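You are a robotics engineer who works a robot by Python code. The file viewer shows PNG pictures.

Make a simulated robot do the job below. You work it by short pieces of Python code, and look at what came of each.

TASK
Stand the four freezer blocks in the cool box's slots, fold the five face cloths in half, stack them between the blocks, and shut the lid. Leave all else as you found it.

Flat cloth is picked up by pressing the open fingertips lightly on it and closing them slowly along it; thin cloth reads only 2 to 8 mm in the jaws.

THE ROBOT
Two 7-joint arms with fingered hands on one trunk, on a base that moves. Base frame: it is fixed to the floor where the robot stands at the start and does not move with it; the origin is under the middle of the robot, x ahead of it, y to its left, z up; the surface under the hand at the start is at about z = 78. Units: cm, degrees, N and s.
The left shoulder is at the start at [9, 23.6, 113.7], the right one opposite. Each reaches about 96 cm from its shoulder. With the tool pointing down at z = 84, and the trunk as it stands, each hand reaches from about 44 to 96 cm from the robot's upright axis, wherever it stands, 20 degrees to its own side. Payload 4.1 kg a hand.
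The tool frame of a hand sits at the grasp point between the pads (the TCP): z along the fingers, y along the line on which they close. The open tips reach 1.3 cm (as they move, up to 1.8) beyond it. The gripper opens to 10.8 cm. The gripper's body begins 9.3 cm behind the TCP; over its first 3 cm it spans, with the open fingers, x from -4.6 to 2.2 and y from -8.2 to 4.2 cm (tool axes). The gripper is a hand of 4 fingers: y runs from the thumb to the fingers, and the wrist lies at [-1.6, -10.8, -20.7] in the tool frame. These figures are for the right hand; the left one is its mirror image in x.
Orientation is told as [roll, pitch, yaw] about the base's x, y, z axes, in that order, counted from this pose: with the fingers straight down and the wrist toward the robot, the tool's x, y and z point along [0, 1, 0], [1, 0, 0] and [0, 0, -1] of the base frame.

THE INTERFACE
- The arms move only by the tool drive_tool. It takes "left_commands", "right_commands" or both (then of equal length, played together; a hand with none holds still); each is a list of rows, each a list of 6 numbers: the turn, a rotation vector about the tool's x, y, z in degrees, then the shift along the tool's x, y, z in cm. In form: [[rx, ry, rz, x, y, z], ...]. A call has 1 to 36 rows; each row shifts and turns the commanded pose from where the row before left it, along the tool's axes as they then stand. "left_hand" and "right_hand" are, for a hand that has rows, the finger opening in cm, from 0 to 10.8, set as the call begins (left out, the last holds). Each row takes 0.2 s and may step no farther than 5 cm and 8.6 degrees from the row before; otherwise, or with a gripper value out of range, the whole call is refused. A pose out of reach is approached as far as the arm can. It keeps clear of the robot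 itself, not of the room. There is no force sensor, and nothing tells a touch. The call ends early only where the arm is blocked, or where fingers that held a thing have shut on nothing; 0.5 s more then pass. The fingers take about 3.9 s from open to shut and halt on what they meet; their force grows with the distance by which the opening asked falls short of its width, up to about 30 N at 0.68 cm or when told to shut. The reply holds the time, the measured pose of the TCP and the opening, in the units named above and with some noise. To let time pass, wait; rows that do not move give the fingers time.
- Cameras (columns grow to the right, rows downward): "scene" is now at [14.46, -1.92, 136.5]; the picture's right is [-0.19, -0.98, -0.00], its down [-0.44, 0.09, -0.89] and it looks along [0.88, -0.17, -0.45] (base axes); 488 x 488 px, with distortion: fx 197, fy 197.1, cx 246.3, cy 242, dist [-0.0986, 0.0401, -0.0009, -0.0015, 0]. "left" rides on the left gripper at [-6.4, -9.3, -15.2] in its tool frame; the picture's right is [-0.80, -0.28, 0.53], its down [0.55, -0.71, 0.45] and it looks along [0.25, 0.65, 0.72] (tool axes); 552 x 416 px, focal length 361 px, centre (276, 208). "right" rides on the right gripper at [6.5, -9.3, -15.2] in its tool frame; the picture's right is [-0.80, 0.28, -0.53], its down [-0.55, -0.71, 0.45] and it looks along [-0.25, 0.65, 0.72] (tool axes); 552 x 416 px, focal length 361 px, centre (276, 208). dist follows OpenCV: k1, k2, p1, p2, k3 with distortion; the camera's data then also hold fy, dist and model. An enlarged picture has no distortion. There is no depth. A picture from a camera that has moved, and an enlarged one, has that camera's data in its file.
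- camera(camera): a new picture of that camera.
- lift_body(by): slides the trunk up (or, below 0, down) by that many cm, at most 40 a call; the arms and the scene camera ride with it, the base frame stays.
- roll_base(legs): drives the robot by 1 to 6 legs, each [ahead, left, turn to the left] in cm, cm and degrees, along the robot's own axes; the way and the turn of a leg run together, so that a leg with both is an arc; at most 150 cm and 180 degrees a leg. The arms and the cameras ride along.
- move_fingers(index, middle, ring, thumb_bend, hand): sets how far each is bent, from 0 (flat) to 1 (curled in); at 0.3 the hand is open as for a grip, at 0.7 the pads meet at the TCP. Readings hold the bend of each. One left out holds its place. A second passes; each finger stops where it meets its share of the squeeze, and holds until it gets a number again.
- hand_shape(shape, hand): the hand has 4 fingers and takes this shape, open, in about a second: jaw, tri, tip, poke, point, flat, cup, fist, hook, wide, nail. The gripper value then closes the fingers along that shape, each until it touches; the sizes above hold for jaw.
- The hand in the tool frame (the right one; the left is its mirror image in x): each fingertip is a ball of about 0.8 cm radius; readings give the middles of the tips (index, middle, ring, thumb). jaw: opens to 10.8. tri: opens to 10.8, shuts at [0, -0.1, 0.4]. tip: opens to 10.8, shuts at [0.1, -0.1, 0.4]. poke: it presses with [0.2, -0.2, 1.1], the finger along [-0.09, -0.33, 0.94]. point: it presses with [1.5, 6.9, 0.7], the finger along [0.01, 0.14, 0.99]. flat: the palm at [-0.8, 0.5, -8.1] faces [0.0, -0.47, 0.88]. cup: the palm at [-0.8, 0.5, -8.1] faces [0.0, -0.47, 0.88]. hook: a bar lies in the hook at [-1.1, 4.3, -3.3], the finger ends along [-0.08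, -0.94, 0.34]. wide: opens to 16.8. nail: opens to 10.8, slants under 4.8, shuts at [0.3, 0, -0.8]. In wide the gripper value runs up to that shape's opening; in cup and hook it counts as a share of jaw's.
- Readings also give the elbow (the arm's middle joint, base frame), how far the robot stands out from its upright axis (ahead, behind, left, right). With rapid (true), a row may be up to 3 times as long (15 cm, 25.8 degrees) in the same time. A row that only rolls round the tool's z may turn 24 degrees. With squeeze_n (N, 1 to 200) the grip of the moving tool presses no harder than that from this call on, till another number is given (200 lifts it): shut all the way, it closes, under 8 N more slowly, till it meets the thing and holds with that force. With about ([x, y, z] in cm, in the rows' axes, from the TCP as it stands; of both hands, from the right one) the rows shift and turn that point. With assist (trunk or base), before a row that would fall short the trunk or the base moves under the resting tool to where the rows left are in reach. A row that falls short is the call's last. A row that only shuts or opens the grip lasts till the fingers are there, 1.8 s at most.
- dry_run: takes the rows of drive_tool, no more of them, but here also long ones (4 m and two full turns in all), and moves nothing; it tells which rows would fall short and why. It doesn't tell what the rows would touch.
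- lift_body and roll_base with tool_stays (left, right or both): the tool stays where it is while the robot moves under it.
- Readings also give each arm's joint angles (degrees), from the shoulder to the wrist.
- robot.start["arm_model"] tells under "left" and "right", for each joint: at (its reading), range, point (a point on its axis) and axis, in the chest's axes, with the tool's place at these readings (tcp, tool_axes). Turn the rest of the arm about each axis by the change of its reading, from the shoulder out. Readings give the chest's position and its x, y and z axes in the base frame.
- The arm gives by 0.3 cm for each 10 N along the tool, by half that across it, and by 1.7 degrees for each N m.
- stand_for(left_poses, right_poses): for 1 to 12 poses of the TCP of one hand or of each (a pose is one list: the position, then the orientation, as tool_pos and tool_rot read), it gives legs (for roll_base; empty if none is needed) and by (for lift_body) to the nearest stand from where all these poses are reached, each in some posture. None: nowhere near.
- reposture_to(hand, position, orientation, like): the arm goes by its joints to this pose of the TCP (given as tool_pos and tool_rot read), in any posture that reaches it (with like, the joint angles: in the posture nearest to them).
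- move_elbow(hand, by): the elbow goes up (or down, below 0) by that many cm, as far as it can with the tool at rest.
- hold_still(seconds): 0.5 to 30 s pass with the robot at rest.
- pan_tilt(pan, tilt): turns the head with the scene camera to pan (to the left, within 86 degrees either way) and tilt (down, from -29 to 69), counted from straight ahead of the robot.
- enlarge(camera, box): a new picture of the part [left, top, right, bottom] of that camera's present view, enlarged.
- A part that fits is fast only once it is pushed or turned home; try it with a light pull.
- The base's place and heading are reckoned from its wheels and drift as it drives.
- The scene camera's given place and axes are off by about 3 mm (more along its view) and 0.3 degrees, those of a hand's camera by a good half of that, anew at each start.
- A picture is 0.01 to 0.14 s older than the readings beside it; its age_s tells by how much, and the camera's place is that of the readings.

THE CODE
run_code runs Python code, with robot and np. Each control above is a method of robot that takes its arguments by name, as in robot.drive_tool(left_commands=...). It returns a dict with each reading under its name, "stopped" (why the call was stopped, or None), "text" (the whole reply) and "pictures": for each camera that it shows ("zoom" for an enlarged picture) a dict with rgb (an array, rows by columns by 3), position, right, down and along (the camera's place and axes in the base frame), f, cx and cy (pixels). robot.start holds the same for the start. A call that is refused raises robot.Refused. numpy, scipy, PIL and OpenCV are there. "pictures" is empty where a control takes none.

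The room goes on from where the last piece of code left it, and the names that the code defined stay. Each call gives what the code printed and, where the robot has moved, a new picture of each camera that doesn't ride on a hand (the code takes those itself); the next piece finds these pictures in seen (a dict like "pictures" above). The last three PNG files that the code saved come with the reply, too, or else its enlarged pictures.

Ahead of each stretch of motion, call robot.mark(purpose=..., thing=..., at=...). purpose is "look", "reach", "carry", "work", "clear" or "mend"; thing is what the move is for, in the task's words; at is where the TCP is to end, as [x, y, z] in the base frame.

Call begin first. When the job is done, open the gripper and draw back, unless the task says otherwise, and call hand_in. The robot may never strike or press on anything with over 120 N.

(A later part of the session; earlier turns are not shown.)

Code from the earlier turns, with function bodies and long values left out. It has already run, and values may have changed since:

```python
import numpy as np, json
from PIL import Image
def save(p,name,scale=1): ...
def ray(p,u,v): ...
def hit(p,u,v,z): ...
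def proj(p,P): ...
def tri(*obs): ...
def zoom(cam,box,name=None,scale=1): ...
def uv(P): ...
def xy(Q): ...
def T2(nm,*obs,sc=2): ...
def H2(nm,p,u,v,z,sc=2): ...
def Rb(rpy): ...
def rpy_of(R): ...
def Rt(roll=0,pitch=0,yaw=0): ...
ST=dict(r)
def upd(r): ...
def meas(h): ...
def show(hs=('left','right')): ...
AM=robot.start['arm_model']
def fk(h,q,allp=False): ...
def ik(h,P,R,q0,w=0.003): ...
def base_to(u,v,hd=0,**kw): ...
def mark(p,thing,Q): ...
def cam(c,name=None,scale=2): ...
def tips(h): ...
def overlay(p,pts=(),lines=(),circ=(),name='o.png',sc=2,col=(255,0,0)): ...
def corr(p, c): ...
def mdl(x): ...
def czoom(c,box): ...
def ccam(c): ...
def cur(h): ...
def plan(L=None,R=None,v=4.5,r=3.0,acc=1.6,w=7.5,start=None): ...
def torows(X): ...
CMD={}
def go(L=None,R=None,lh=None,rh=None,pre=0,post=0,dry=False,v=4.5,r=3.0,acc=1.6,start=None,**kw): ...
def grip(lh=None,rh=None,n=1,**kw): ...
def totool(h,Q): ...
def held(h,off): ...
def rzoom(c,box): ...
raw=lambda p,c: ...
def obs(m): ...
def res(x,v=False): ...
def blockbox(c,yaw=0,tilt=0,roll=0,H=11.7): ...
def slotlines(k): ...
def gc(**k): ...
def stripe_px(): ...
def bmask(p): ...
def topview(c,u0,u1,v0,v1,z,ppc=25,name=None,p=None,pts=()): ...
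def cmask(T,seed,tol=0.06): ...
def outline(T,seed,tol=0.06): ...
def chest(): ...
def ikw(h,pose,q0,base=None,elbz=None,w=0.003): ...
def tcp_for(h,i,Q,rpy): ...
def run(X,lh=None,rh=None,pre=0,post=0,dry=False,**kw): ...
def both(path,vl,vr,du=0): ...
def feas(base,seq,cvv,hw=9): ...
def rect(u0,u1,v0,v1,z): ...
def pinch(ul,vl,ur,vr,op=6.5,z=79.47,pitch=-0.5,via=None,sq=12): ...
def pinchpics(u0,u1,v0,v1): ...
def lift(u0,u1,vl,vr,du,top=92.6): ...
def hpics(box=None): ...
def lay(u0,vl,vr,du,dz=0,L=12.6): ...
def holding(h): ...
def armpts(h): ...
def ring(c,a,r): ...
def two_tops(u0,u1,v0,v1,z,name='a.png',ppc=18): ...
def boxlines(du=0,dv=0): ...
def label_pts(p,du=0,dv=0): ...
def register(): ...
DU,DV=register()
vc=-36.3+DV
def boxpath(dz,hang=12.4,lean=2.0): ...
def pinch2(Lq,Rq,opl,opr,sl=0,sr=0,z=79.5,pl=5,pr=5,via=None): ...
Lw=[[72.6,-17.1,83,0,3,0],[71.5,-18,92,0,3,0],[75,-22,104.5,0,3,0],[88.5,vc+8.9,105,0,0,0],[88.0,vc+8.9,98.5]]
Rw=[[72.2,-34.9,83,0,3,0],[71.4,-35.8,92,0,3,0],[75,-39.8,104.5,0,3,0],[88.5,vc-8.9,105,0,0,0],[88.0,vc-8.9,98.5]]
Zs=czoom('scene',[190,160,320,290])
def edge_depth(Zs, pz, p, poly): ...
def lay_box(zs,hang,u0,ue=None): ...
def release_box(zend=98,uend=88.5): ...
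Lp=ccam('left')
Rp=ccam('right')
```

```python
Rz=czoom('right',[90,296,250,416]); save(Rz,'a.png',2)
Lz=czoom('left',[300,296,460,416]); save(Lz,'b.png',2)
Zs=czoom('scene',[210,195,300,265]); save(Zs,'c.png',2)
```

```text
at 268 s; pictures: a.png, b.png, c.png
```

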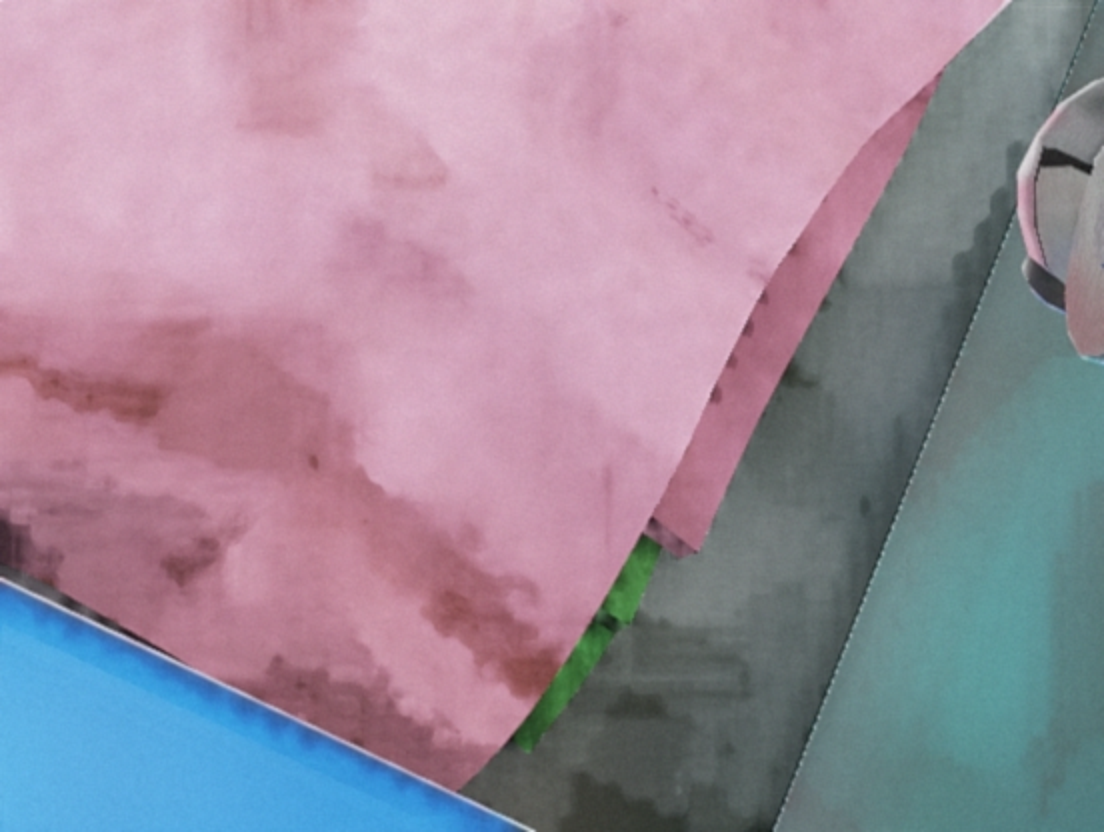

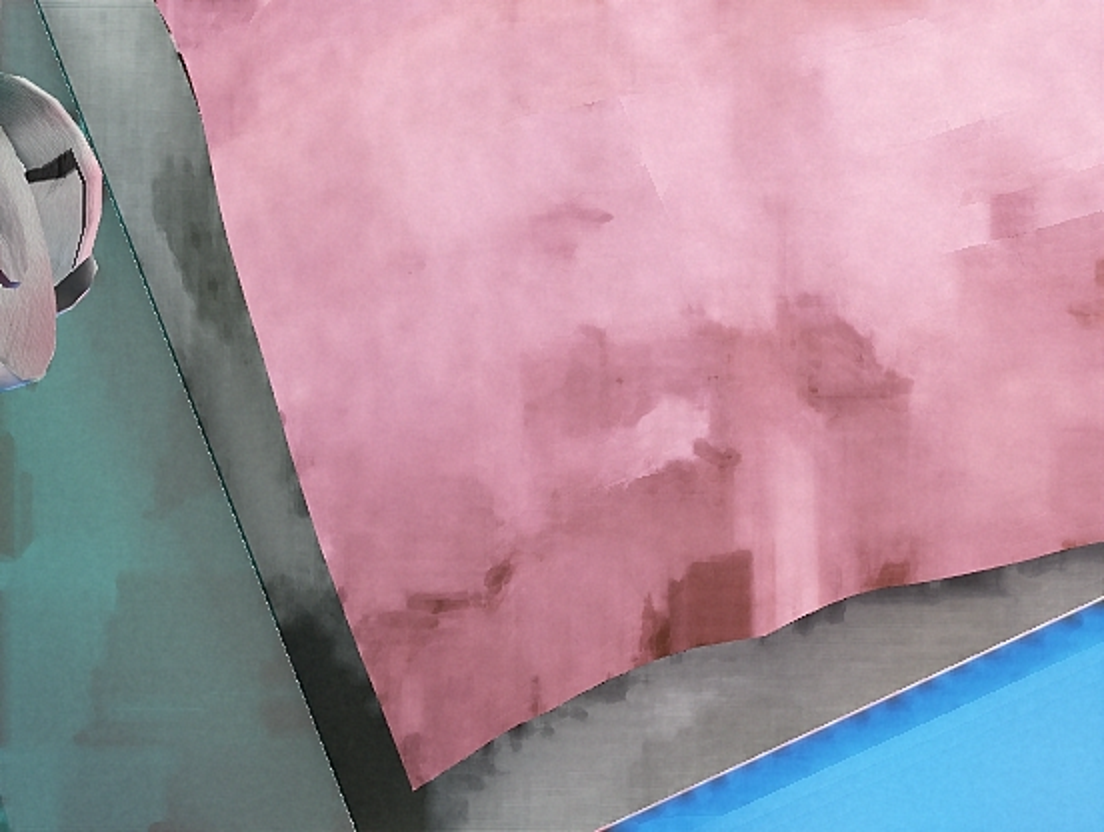

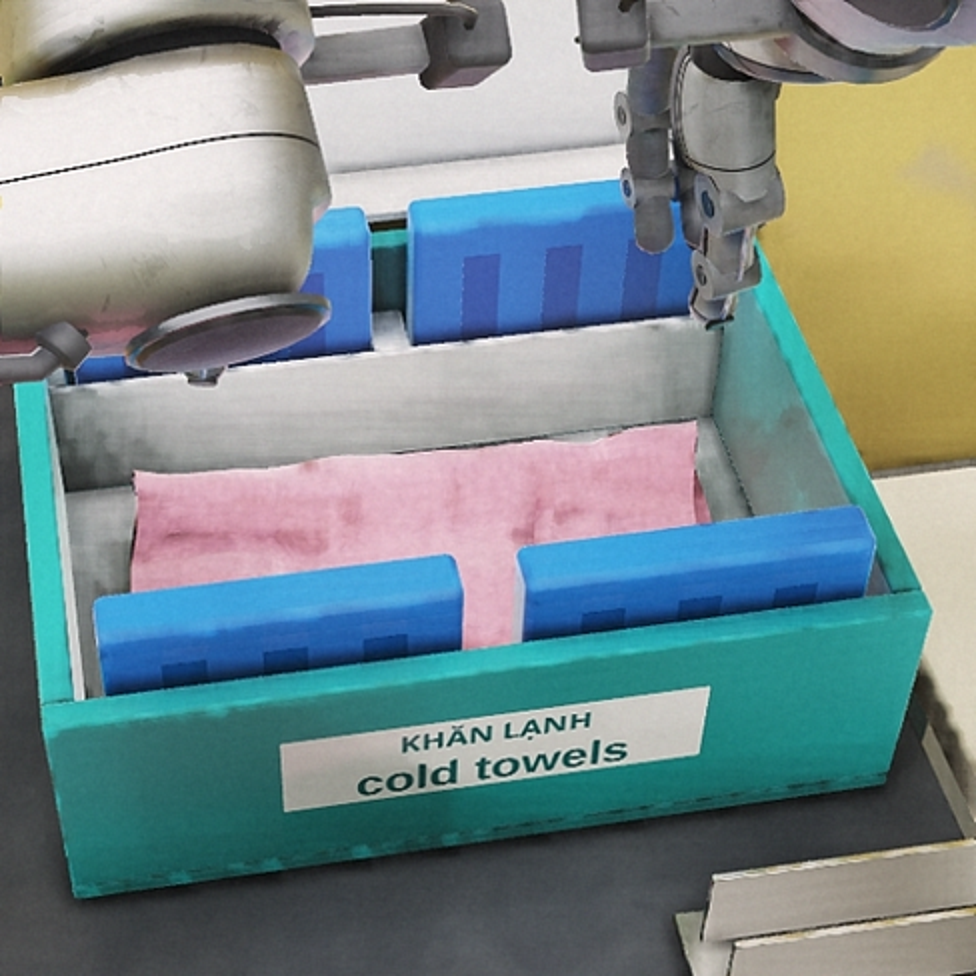

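```python
mark('mend','pink face cloth',[92,-43.5,81.8])
o=(0,12,0)
p0=tcp_for('right',1,[90.4,-44.6,81.15],o); print(p0)
gc(R=[tcp_for('right',1,[90.4,-44.6,90],o),tcp_for('right',1,[90.4,-44.6,83],o),p0],v=[3,2.2,0.7],r=[1.5,0.5])
print(cur('right'),CMD['right'])
Rz=czoom('right',[60,150,400,416]); save(Rz,'a.png',2)
```

```text
[np.float64(88.41695733056308), np.float64(-43.60000000000001), np.float64(82.11334924673893), 0, 12, 0]
["right joints allow a turn about the tool's z of: [80.0, -20.0]"]
[ 88.44 -43.56  82.2   -0.1   12.2    0.1 ] [ 88.42 -43.6   82.11   0.    12.     0.  ]
at 270 s; pictures: scene, a.png
```

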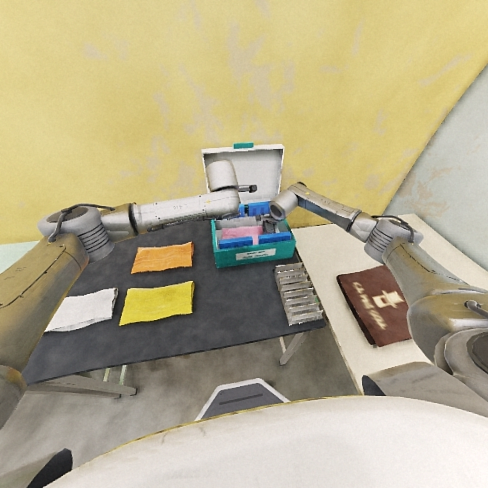

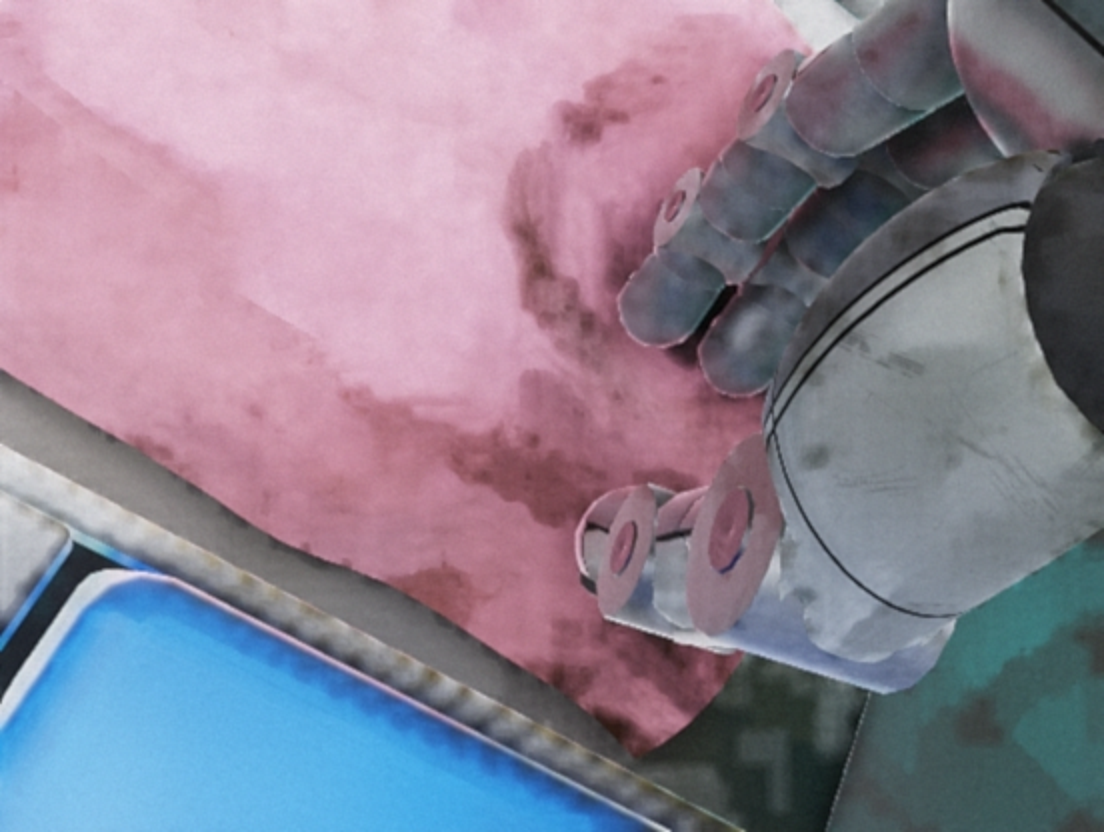

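```python
H2('corner before',Rz,640,757,79.9)
gc(R=[[91.7,-43.6,82.05]],v=0.7)
print(cur('right'),CMD['right'])
Rz=czoom('right',[60,150,400,416]); save(Rz,'a.png',2)
mark('clear','pink face cloth',[89,vc-8.9,98])
gc(R=[[91.7,-43.6,85],[91,-44.7,91,0,4,0],[89.5,vc-8.9,98,0,0,0]],v=[1.5,3,3],r=1.5)
two_tops(80,102,-53,-19,81.0,ppc=24,name='b.png')
Rz=czoom('right',[90,256,303,416]); save(Rz,'c.png',2)
```

```text
corner before [ 83.67 -46.46  79.9 ]
["right joints allow a turn about the tool's z of: [60.0, -10.0]"]
[ 91.69 -43.54  82.21  -0.1   12.2    0.1 ] [ 91.7  -43.6   82.05   0.    12.     0.  ]
["right joints allow a turn about the tool's z of: [140.0, -20.0]"]
at 274 s; pictures: scene, t.png, b.png, c.png
```

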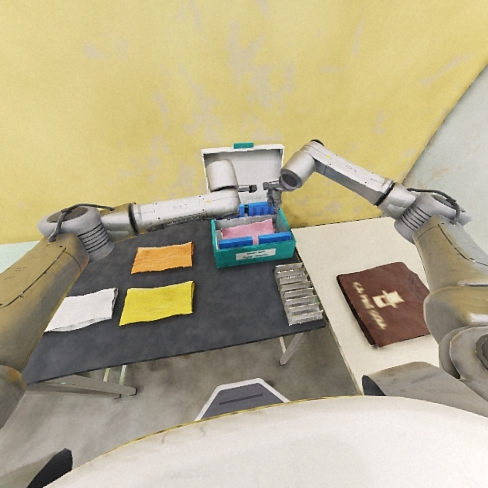

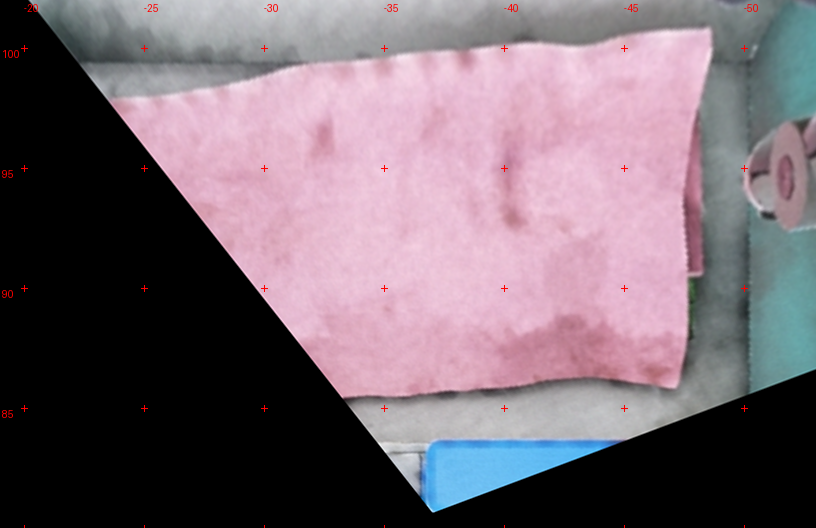

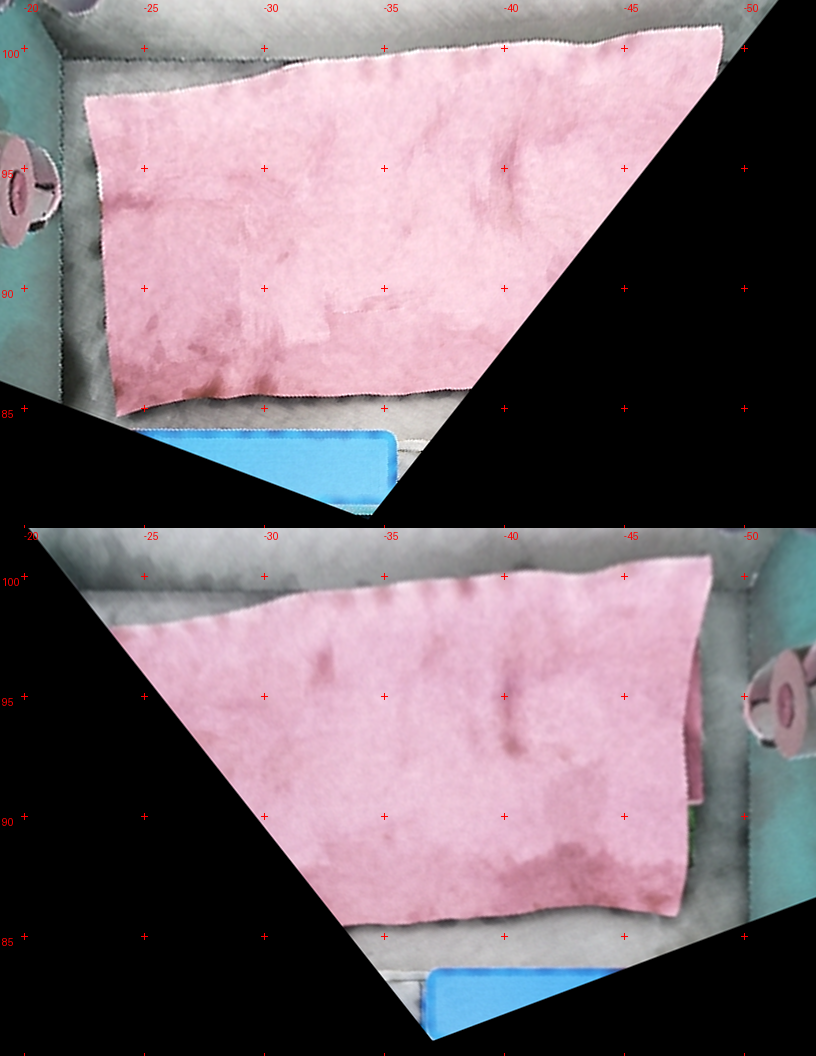

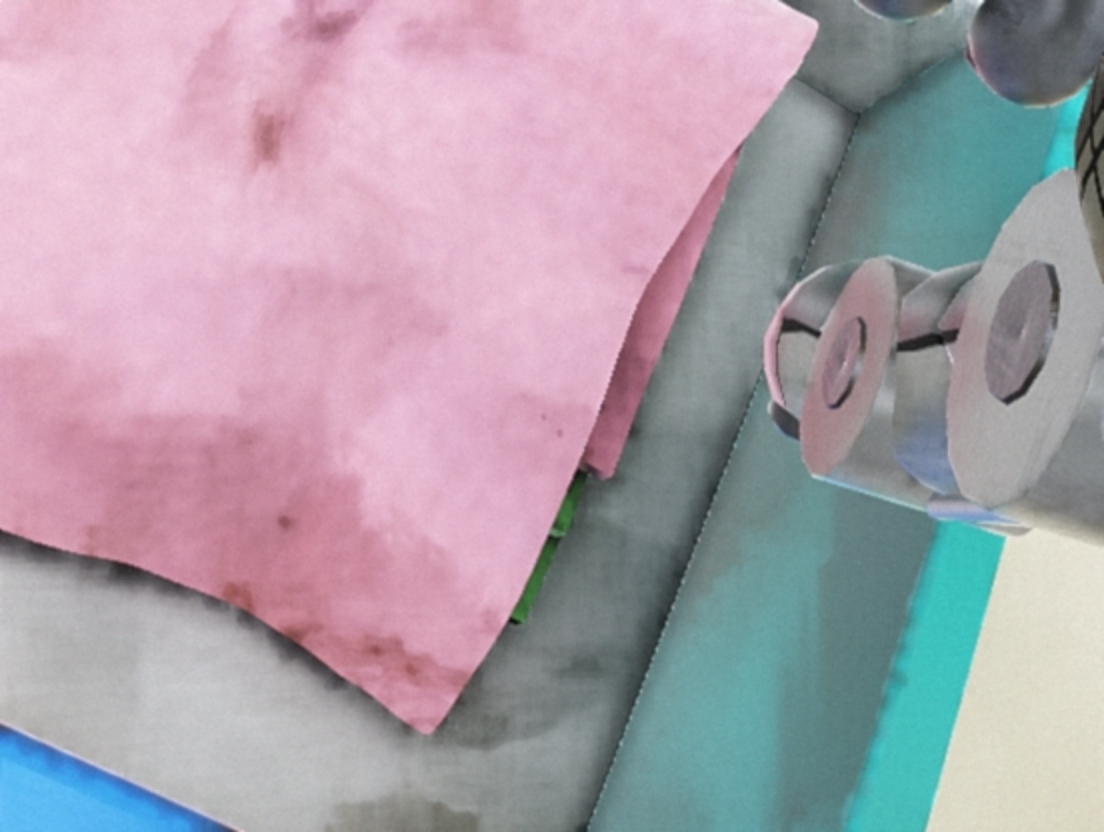

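```python
show()
```

```text
left uvz [ 88.99 -26.93  98.03] rpy [ 0.1  0.  -0.1] w 2.83 q [74.2, 24.6, -73.3, 91.3, 40.1, -81.9, 83.4] elb [ 63.66   5.97 117.3 ]
right uvz [ 89.53 -44.67  98.07] rpy [-0.1 -0.  -0.1] w 2.5 q [59.0, 53.5, -47.4, 88.0, -128.3, 71.0, -136.7] elb [ 54.96 -70.   117.4 ]
base [ 17.7  -22.11] -0.2 chest z 124.31 t 274.3 stopped None
at 274 s; pictures: none, as the robot has not moved
```

```python
Lp=ccam('left');Rp=ccam('right'); Image.fromarray(np.hstack([Lp['rgb'],Rp['rgb']])).resize((2208,832),Image.LANCZOS).save('a.png')
two_tops(80,103,-54,-18,81,name='b.png',ppc=24)
save(ccam('scene'),'c.png',2)
```

```text
at 274 s; pictures: t.png, b.png, c.png
```

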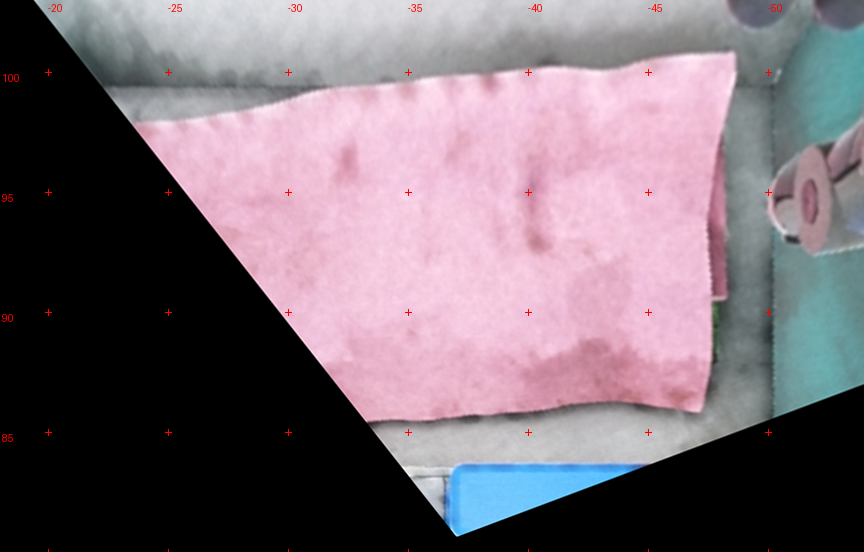

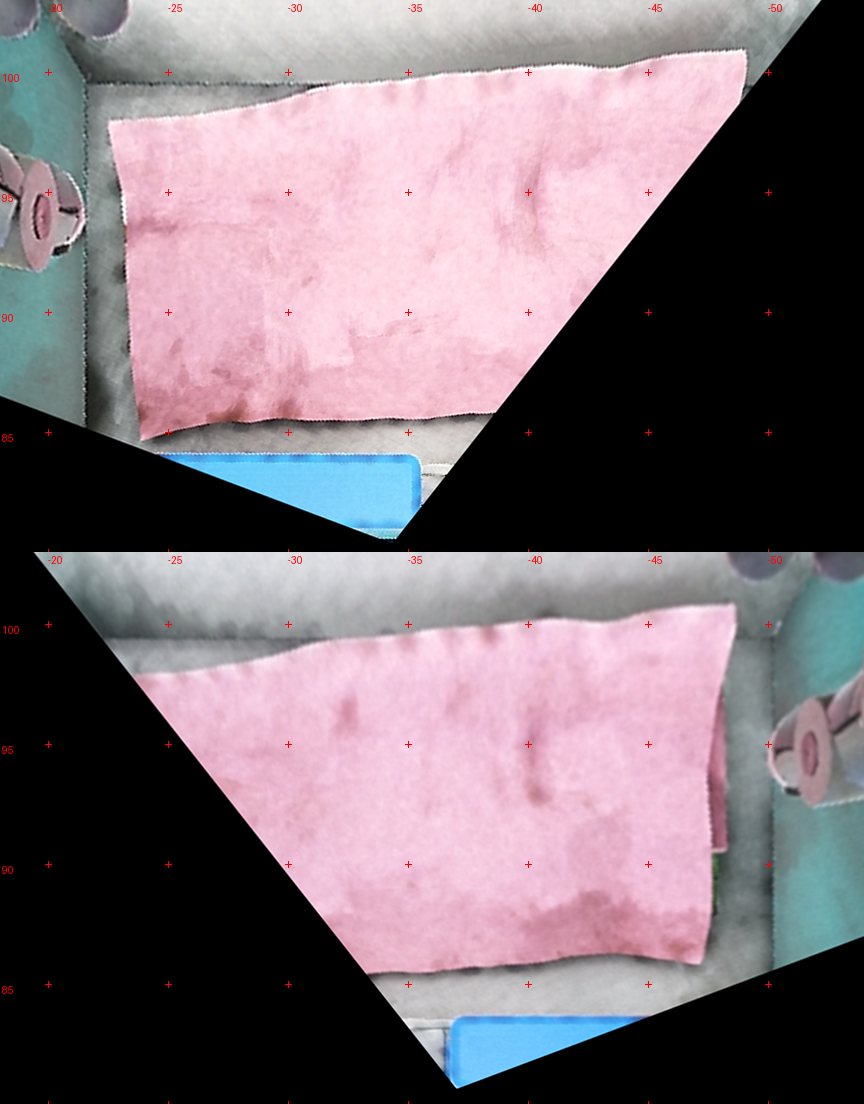

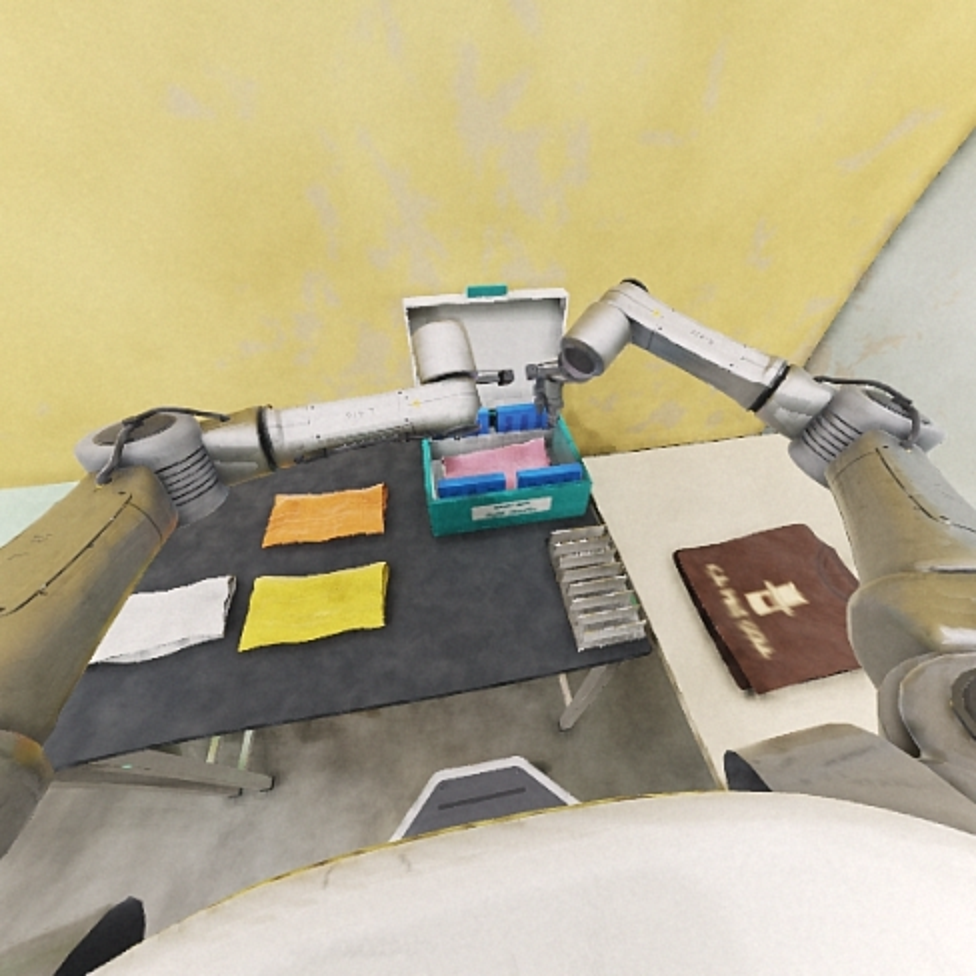

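```python
def zoomuv(c,u0,u1,v0,v1,z=81):
    full=ccam(c); q=proj(full,xy(np.array([[u,v,z] for u in (u0,u1) for v in (v0,v1)])))
    H,Wd=full['rgb'].shape[:2]
    box=[max(0,q[:,0].min()-4),max(0,q[:,1].min()-4),min(Wd,q[:,0].max()+4),min(H,q[:,1].max()+4)]
    return czoom(c,box)
pR=zoomuv('right',84,101,-50,-40); save(pR,'a.png',2)
pL=zoomuv('left',83,100,-31,-21); save(pL,'b.png',2)
pS=zoomuv('scene',80,102,-52,-20,83); save(pS,'c.png',2)
print(ST['right_fingertips'],ST['left_fingertips'])
```

```text
[[0.87, 2.13, 0.48], [-0.87, 2.01, 0.39], [-2.75, 2.1, 0.0], [-0.15, -2.24, 0.26]] [[-0.85, 2.06, 0.42], [1.03, 2.09, 0.29], [2.64, 2.1, 0.0], [0.06, -2.19, 0.25]]
at 274 s; pictures: a.png, b.png, c.png
```

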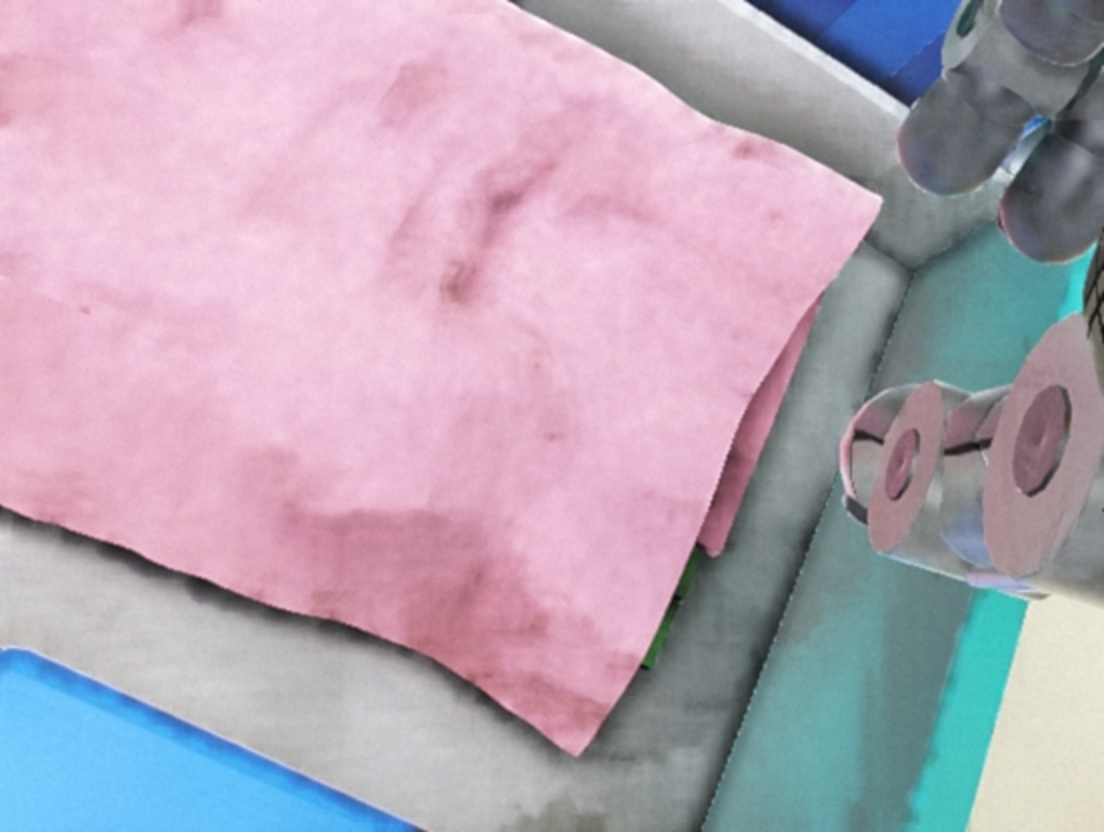

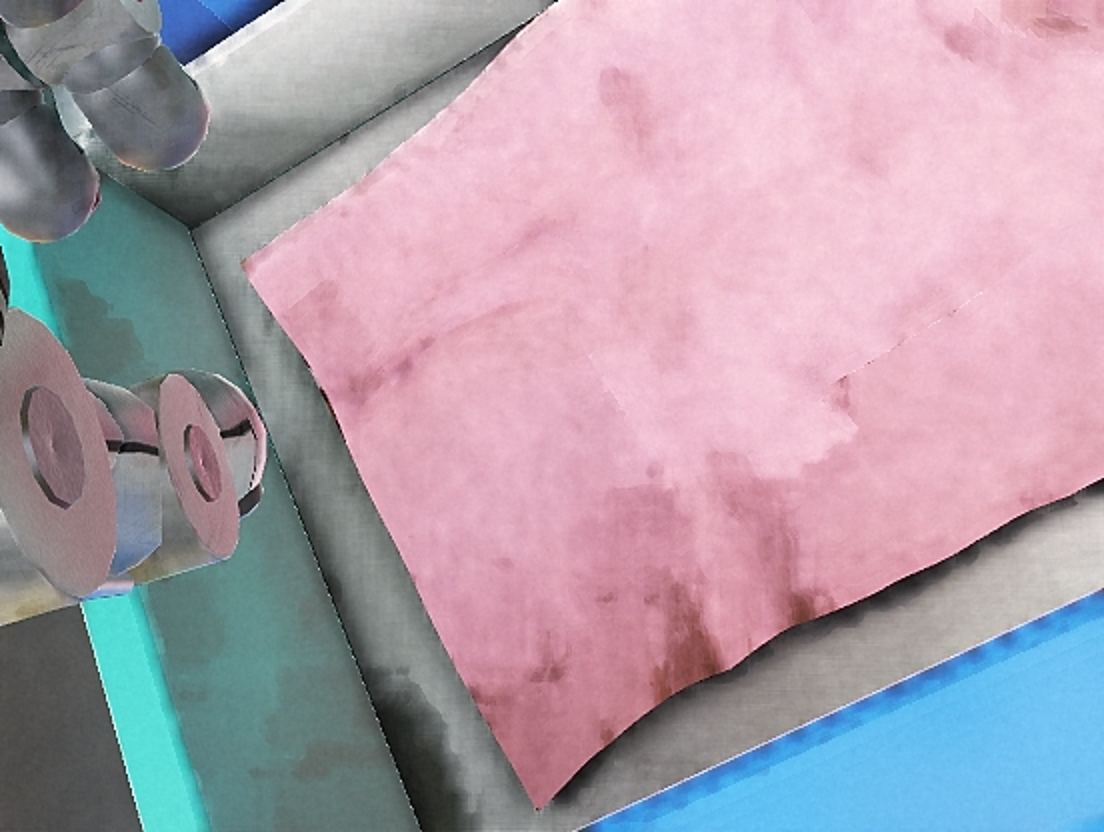

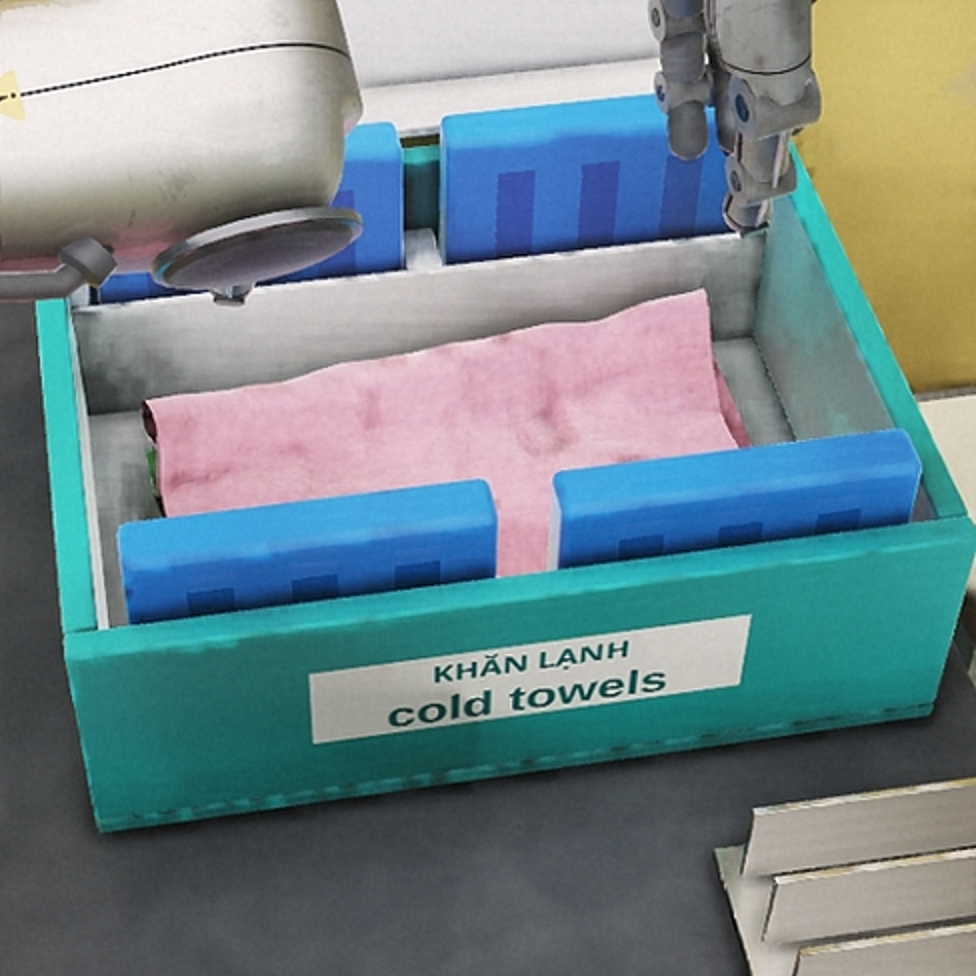

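```python
T2('crease R',(pR,881,199),(pS,706,290))
T2('crease L',(pL,243,262),(pS,143,403))
for z in (79.5,80.2,80.8):
    print(z)
    H2('top R corner',pR,578,755,z); H2('bot R corner',pR,720,556,z); H2('green R corner',pR,652,668,z); H2('green R corner2',pR,683,600,z)
    H2('top L corner',pL,540,808,z); H2('green L crease',pS,147,452,z)
Lp=ccam('left');Rp=ccam('right')
print(uv(Lp['position']),uv(Rp['position']))
pR2=zoomuv('right',84,90,-49,-32); pL2=zoomuv('left',84,90,-40,-22)
save(pR2,'a.png',2); save(pL2,'b.png',2)
```

```text
crease R [ 99.2  -47.9   83.44] [0.08, 0.08]
crease L [ 96.59 -23.39  83.24] [0.02, 0.02]
79.5
top R corner [ 86.13 -47.65  79.5 ]
bot R corner [ 91.06 -48.82  79.5 ]
green R corner [ 88.26 -48.38  79.5 ]
green R corner2 [ 89.82 -48.42  79.5 ]
top L corner [ 84.88 -23.53  79.5 ]
green L crease [ 97.49 -23.31  79.5 ]
80.2
top R corner [ 86.   -47.45  80.2 ]
bot R corner [ 90.83 -48.6   80.2 ]
green R corner [ 88.09 -48.17  80.2 ]
green R corner2 [ 89.62 -48.21  80.2 ]
top L corner [ 84.78 -23.74  80.2 ]
green L crease [ 96.78 -23.31  80.2 ]
80.8
top R corner [ 85.89 -47.28  80.8 ]
bot R corner [ 90.64 -48.41  80.8 ]
green R corner [ 87.95 -47.99  80.8 ]
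green R corner2 [ 89.44 -48.02  80.8 ]
top L corner [ 84.68 -23.91  80.8 ]
green L crease [ 96.17 -23.31  80.8 ]
[ 79.68 -33.38 113.11] [ 80.03 -38.07 113.6 ]
at 274 s; pictures: a.png, b.png
```

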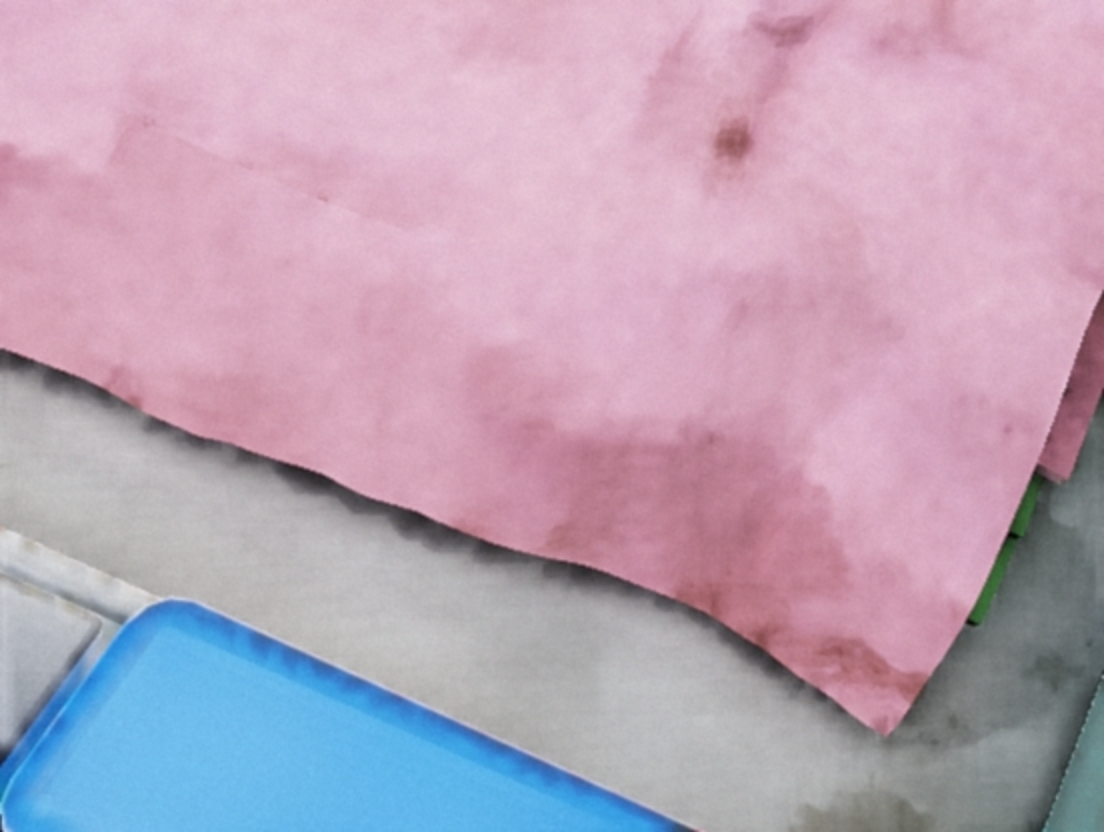

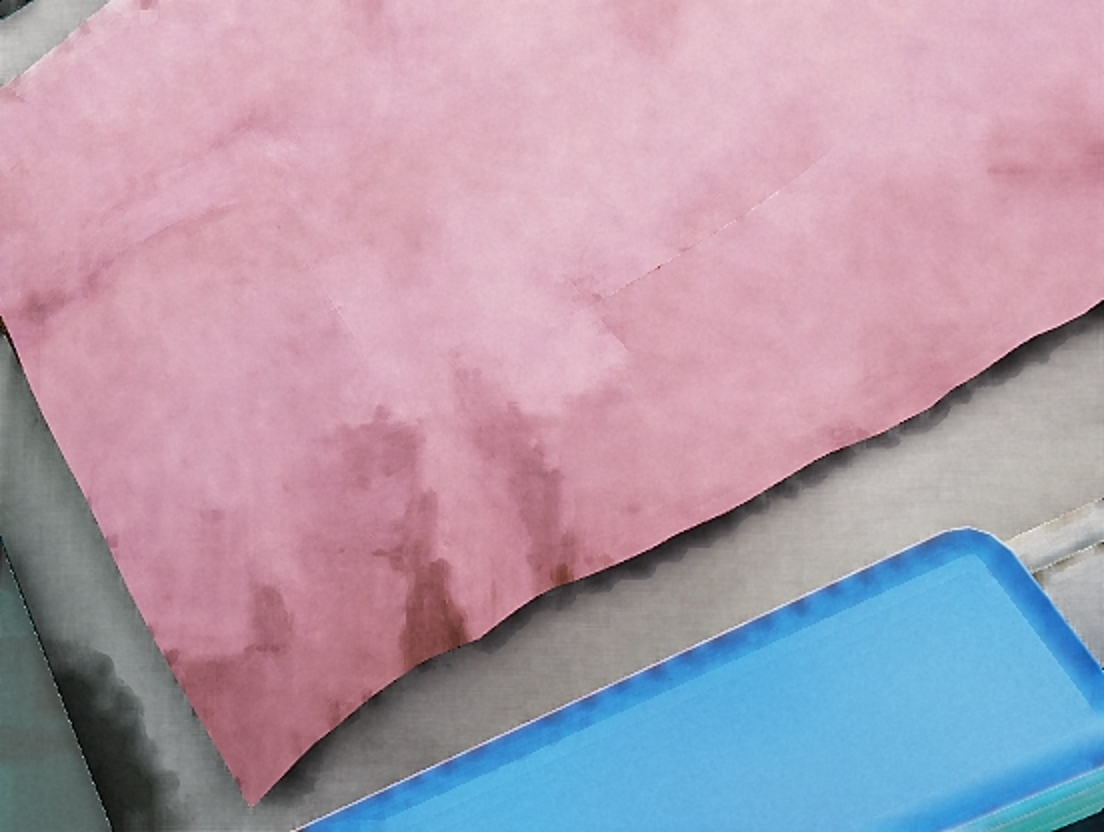

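```python
q=ST['right_joint angles']
for pose in ([89.5,-44.7,98,0,0,0],[89,-44,96,0,0,30],[88,-43.5,94,0,0,60],[87,-43.3,90,0,0,90],[86.8,-43.3,80.5,0,0,90],[91.3,-43.3,83,0,0,90]):
    q,e,el=ikw('right',np.array(pose,float),q); print(pose,q.round(0),round(e,2),el)
print(np.array(AM['right']['range']))
q=ST['left_joint angles']
for pose in ([89,-27,98,0,0,0],[89,-33,96,0,0,-30],[88,-40,94,0,0,-60],[87,-43.3,90,0,0,-90],[86.8,-43.3,80.5,0,0,-90],[91.3,-43.3,83,0,0,-90]):
    q,e,el=ikw('left',np.array(pose,float),q); print(pose,q.round(0),round(e,2),el)
print(np.array(AM['left']['range']))
```

```text
[89.5, -44.7, 98, 0, 0, 0] [  59.   53.  -47.   87. -128.   70. -137.] 0.0 [ 55.16 -69.88 117.17]
[89, -44, 96, 0, 0, 30] [  77.   61.  -87.   81.  -90.   36. -171.] 0.77 [ 55.75 -70.64 126.96]
[88, -43.5, 94, 0, 0, 60] [ 102.   54. -133.   91.  -90.    1. -171.] 9.78 [ 58.57 -63.81 137.62]
[87, -43.3, 90, 0, 0, 90] [ 100.   33. -146.   58. -158.  -54. -111.] 0.0 [ 63.91 -52.39 133.35]
[86.8, -43.3, 80.5, 0, 0, 90] [  89.   28. -143.   47. -159.  -53. -113.] 0.0 [ 64.61 -51.76 124.75]
[91.3, -43.3, 83, 0, 0, 90] [  85.   24. -141.   29. -163.  -65. -106.] 0.0 [ 64.62 -49.65 121.27]
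[[ -66.  170.]
 [ -23.  147.]
 [-147.  147.]
 [   2.  144.]
 [-164.  164.]
 [-115.  115.]
 [-172.  172.]]
[89, -27, 98, 0, 0, 0] [ 74.  24. -73.  90.  40. -81.  83.] 0.0 [ 63.9    5.65 117.09]
[89, -33, 96, 0, 0, -30] [ 75.  22. -75.  84.  48. -61.  55.] 0.0 [ 64.07   3.9  117.11]
[88, -40, 94, 0, 0, -60] [ 77.  13. -72.  70.  68. -50.  13.] 0.0 [ 63.89  -2.01 116.65]
[87, -43.3, 90, 0, 0, -90] [ 78.  -3. -57.  37.  89. -60. -46.] 0.01 [ 61.29 -12.2  115.9 ]
[86.8, -43.3, 80.5, 0, 0, -90] [ 74. -11. -56.  21.  91. -54. -59.] 1.41 [ 58.47 -16.12 113.06]
[91.3, -43.3, 83, 0, 0, -90] [ 77.  -9. -55.  21.  91. -54. -59.] 3.86 [ 59.38 -15.54 114.65]
[[ -66.  170.]
 [ -23.  147.]
 [-147.  147.]
 [   2.  144.]
 [-164.  164.]
 [-115.  115.]
 [-172.  172.]]
at 274 s; pictures: none, as the robot has not moved
```

```python
q=ST['right_joint angles']
for pose in ([89.5,-44.7,98,0,0,0],[89,-44,96,-3,0,-30],[88,-43.5,94,-6,0,-60],[87,-43.3,90,-10,0,-90],[86.8,-43.3,80.5,-10,0,-90],[91.3,-43.3,83,-10,0,-90]):
    q,e,el=ikw('right',np.array(pose,float),q); c,A=chest(); pts=fk('right',q,True)[2]
    print(pose,q.round(0),round(e,2),el,[uv(A@p+c).round(0).tolist() for p in pts[4:]])
R=Rt(-10,0,-90); P=xy([86.8,-43.3,80.5])
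for t in ([-4.6,4.2,-9.3],[-4.6,-8.2,-9.3],[-5.1,0,-14],[2.2,-8.2,-9.3],[-1.6,-10.8,-20.7],[6.5,-9.3,-15.2],[-3.9,4,-3]): print(t,uv(P+R@np.array(t)))
gc(L=[[86,-22,100],[82,-17,100.5],[79.7,-14,100.5],[79.7,-14,100.5]],R=[[89.3,-44.3,97,-2,0,-20],[88.5,-43.6,95,-6,0,-55],[87.6,-43.2,91,-10,0,-90],[87,-43.2,83.5,-10,0,-90]],dry=True)
```

```text
[89.5, -44.7, 98, 0, 0, 0] [  59.   53.  -47.   87. -128.   70. -137.] 0.0 [ 55.16 -69.88 117.17] [[65.0, -65.0, 118.0], [79.0, -46.0, 119.0], [82.0, -46.0, 114.0]]
[89, -44, 96, -3, 0, -30] [  62.   45.  -50.   86. -142.   92. -107.] 0.0 [ 58.37 -65.07 116.25] [[68.0, -59.0, 117.0], [79.0, -39.0, 117.0], [82.0, -41.0, 112.0]]
[88, -43.5, 94, -6, 0, -60] [  65.   35.  -51.   74. -147.  110.  -87.] 0.0 [ 60.99 -59.02 114.99] [[71.0, -54.0, 115.0], [83.0, -34.0, 115.0], [84.0, -37.0, 110.0]]
[87, -43.3, 90, -10, 0, -90] [  71.   27.  -60.   50. -135.  114.  -65.] 0.0 [ 63.18 -52.84 116.32] [[74.0, -50.0, 115.0], [89.0, -32.0, 111.0], [88.0, -36.0, 106.0]]
[86.8, -43.3, 80.5, -10, 0, -90] [  66.   21.  -61.   39. -139.  104.  -66.] 0.0 [ 62.26 -49.67 111.93] [[73.0, -48.0, 109.0], [89.0, -32.0, 101.0], [88.0, -36.0, 97.0]]
[91.3, -43.3, 83, -10, 0, -90] [  74.   11.  -58.   13. -143.   95.  -78.] 0.01 [ 63.54 -41.99 115.63] [[74.0, -43.0, 112.0], [93.0, -32.0, 104.0], [93.0, -36.0, 99.0]]
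[-4.6, 4.2, -9.3] [ 83.88 -47.5   90.46]
[-4.6, -8.2, -9.3] [ 83.88 -35.1   90.46]
[-5.1, 0, -14] [ 84.21 -43.3   95.17]
[2.2, -8.2, -9.3] [ 90.58 -35.1   89.28]
[-1.6, -10.8, -20.7] [ 88.82 -32.5  101.16]
[6.5, -9.3, -15.2] [ 95.84 -34.    94.34]
[-3.9, 4, -3] [ 83.48 -47.3   84.13]
18 every row is in reach
left fingertips at the last pose, as now bent (base frame): [[80.3, 21.6, 100.1], [79.5, 23.3, 100.1], [78.8, 24.8, 100.5], [76.0, 20.6, 100.2]]
right fingertips at the last pose, as now bent (base frame): [[98.7, -3.4, 82.9], [97.2, -4.2, 83.3], [95.6, -4.9, 84.0], [96.0, 0.1, 83.3]]
at 274 s; pictures: scene
```

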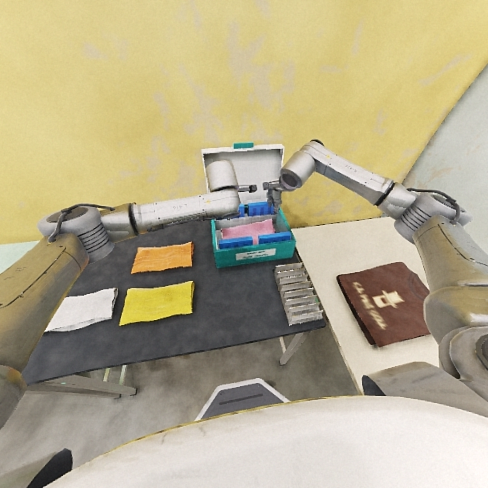

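```python
mark('mend','pink face cloth',[86.8,-43.2,80.6])
upd(robot.hand_shape(shape='tip',hand='right'))
print(ST['right_fingertips'],ST['right_width'])
gc(L=[[86,-22,100],[82,-17,100.5],[79.7,-14,100.5],[79.7,-14,100.5]],R=[[89.5,-44.0,97.5,-2,0,-20],[89,-43.2,96,-6,0,-55],[88,-43.1,93,-9,0,-90],[87.1,-43.1,83.2,-9,0,-90]],rh=4.1,v=[4,4,4,2.2])
show(); print(ST['right_fingertips'])
def tips(h):
    c=cur(h); R=Rt(*c[3:]); return np.array([uv(xy(c[:3])+R@np.array(t)) for t in ST[h+'_fingertips']])
print(tips('right'))
Rp=ccam('right'); save(Rp,'a.png',2)
save(zoomuv('scene',76,104,-54,-18,88),'b.png',2)
```

```text
[[0.0, 6.16, 0.2], [-0.99, -0.5, -4.61], [-2.76, -0.8, -5.72], [-0.71, -6.03, 0.28]] 10.44
["left joints allow a turn about the tool's z of: [250.0, -90.0]", "right joints allow a turn about the tool's z of: [20.0, -110.0]"]
left uvz [ 79.72 -13.88 100.52] rpy [ 0.   0.  -0.1] w 2.83 q [66.4, 46.0, -69.7, 122.5, 39.8, -89.2, 88.0] elb [ 58.86  20.4  117.9 ]
right uvz [ 87.22 -43.11  83.3 ] rpy [ -9.    0.1 -89.9] w 4.3 q [73.3, 24.8, -79.3, 42.5, -119.9, 100.5, -60.3] elb [ 63.34 -50.62 116.5 ]
base [ 17.7  -22.11] -0.2 chest z 124.39 t 280.4 stopped None
[[-0.01, 2.74, 0.39], [-1.02, -0.42, -5.13], [-2.72, -0.75, -5.96], [-0.31, -2.94, 0.34]]
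[[ 87.16 -45.85  82.91]
 [ 87.02 -42.7   88.53]
 [ 85.47 -42.37  89.61]
 [ 86.86 -40.17  83.02]]
at 280 s; pictures: scene, a.png, b.png
```

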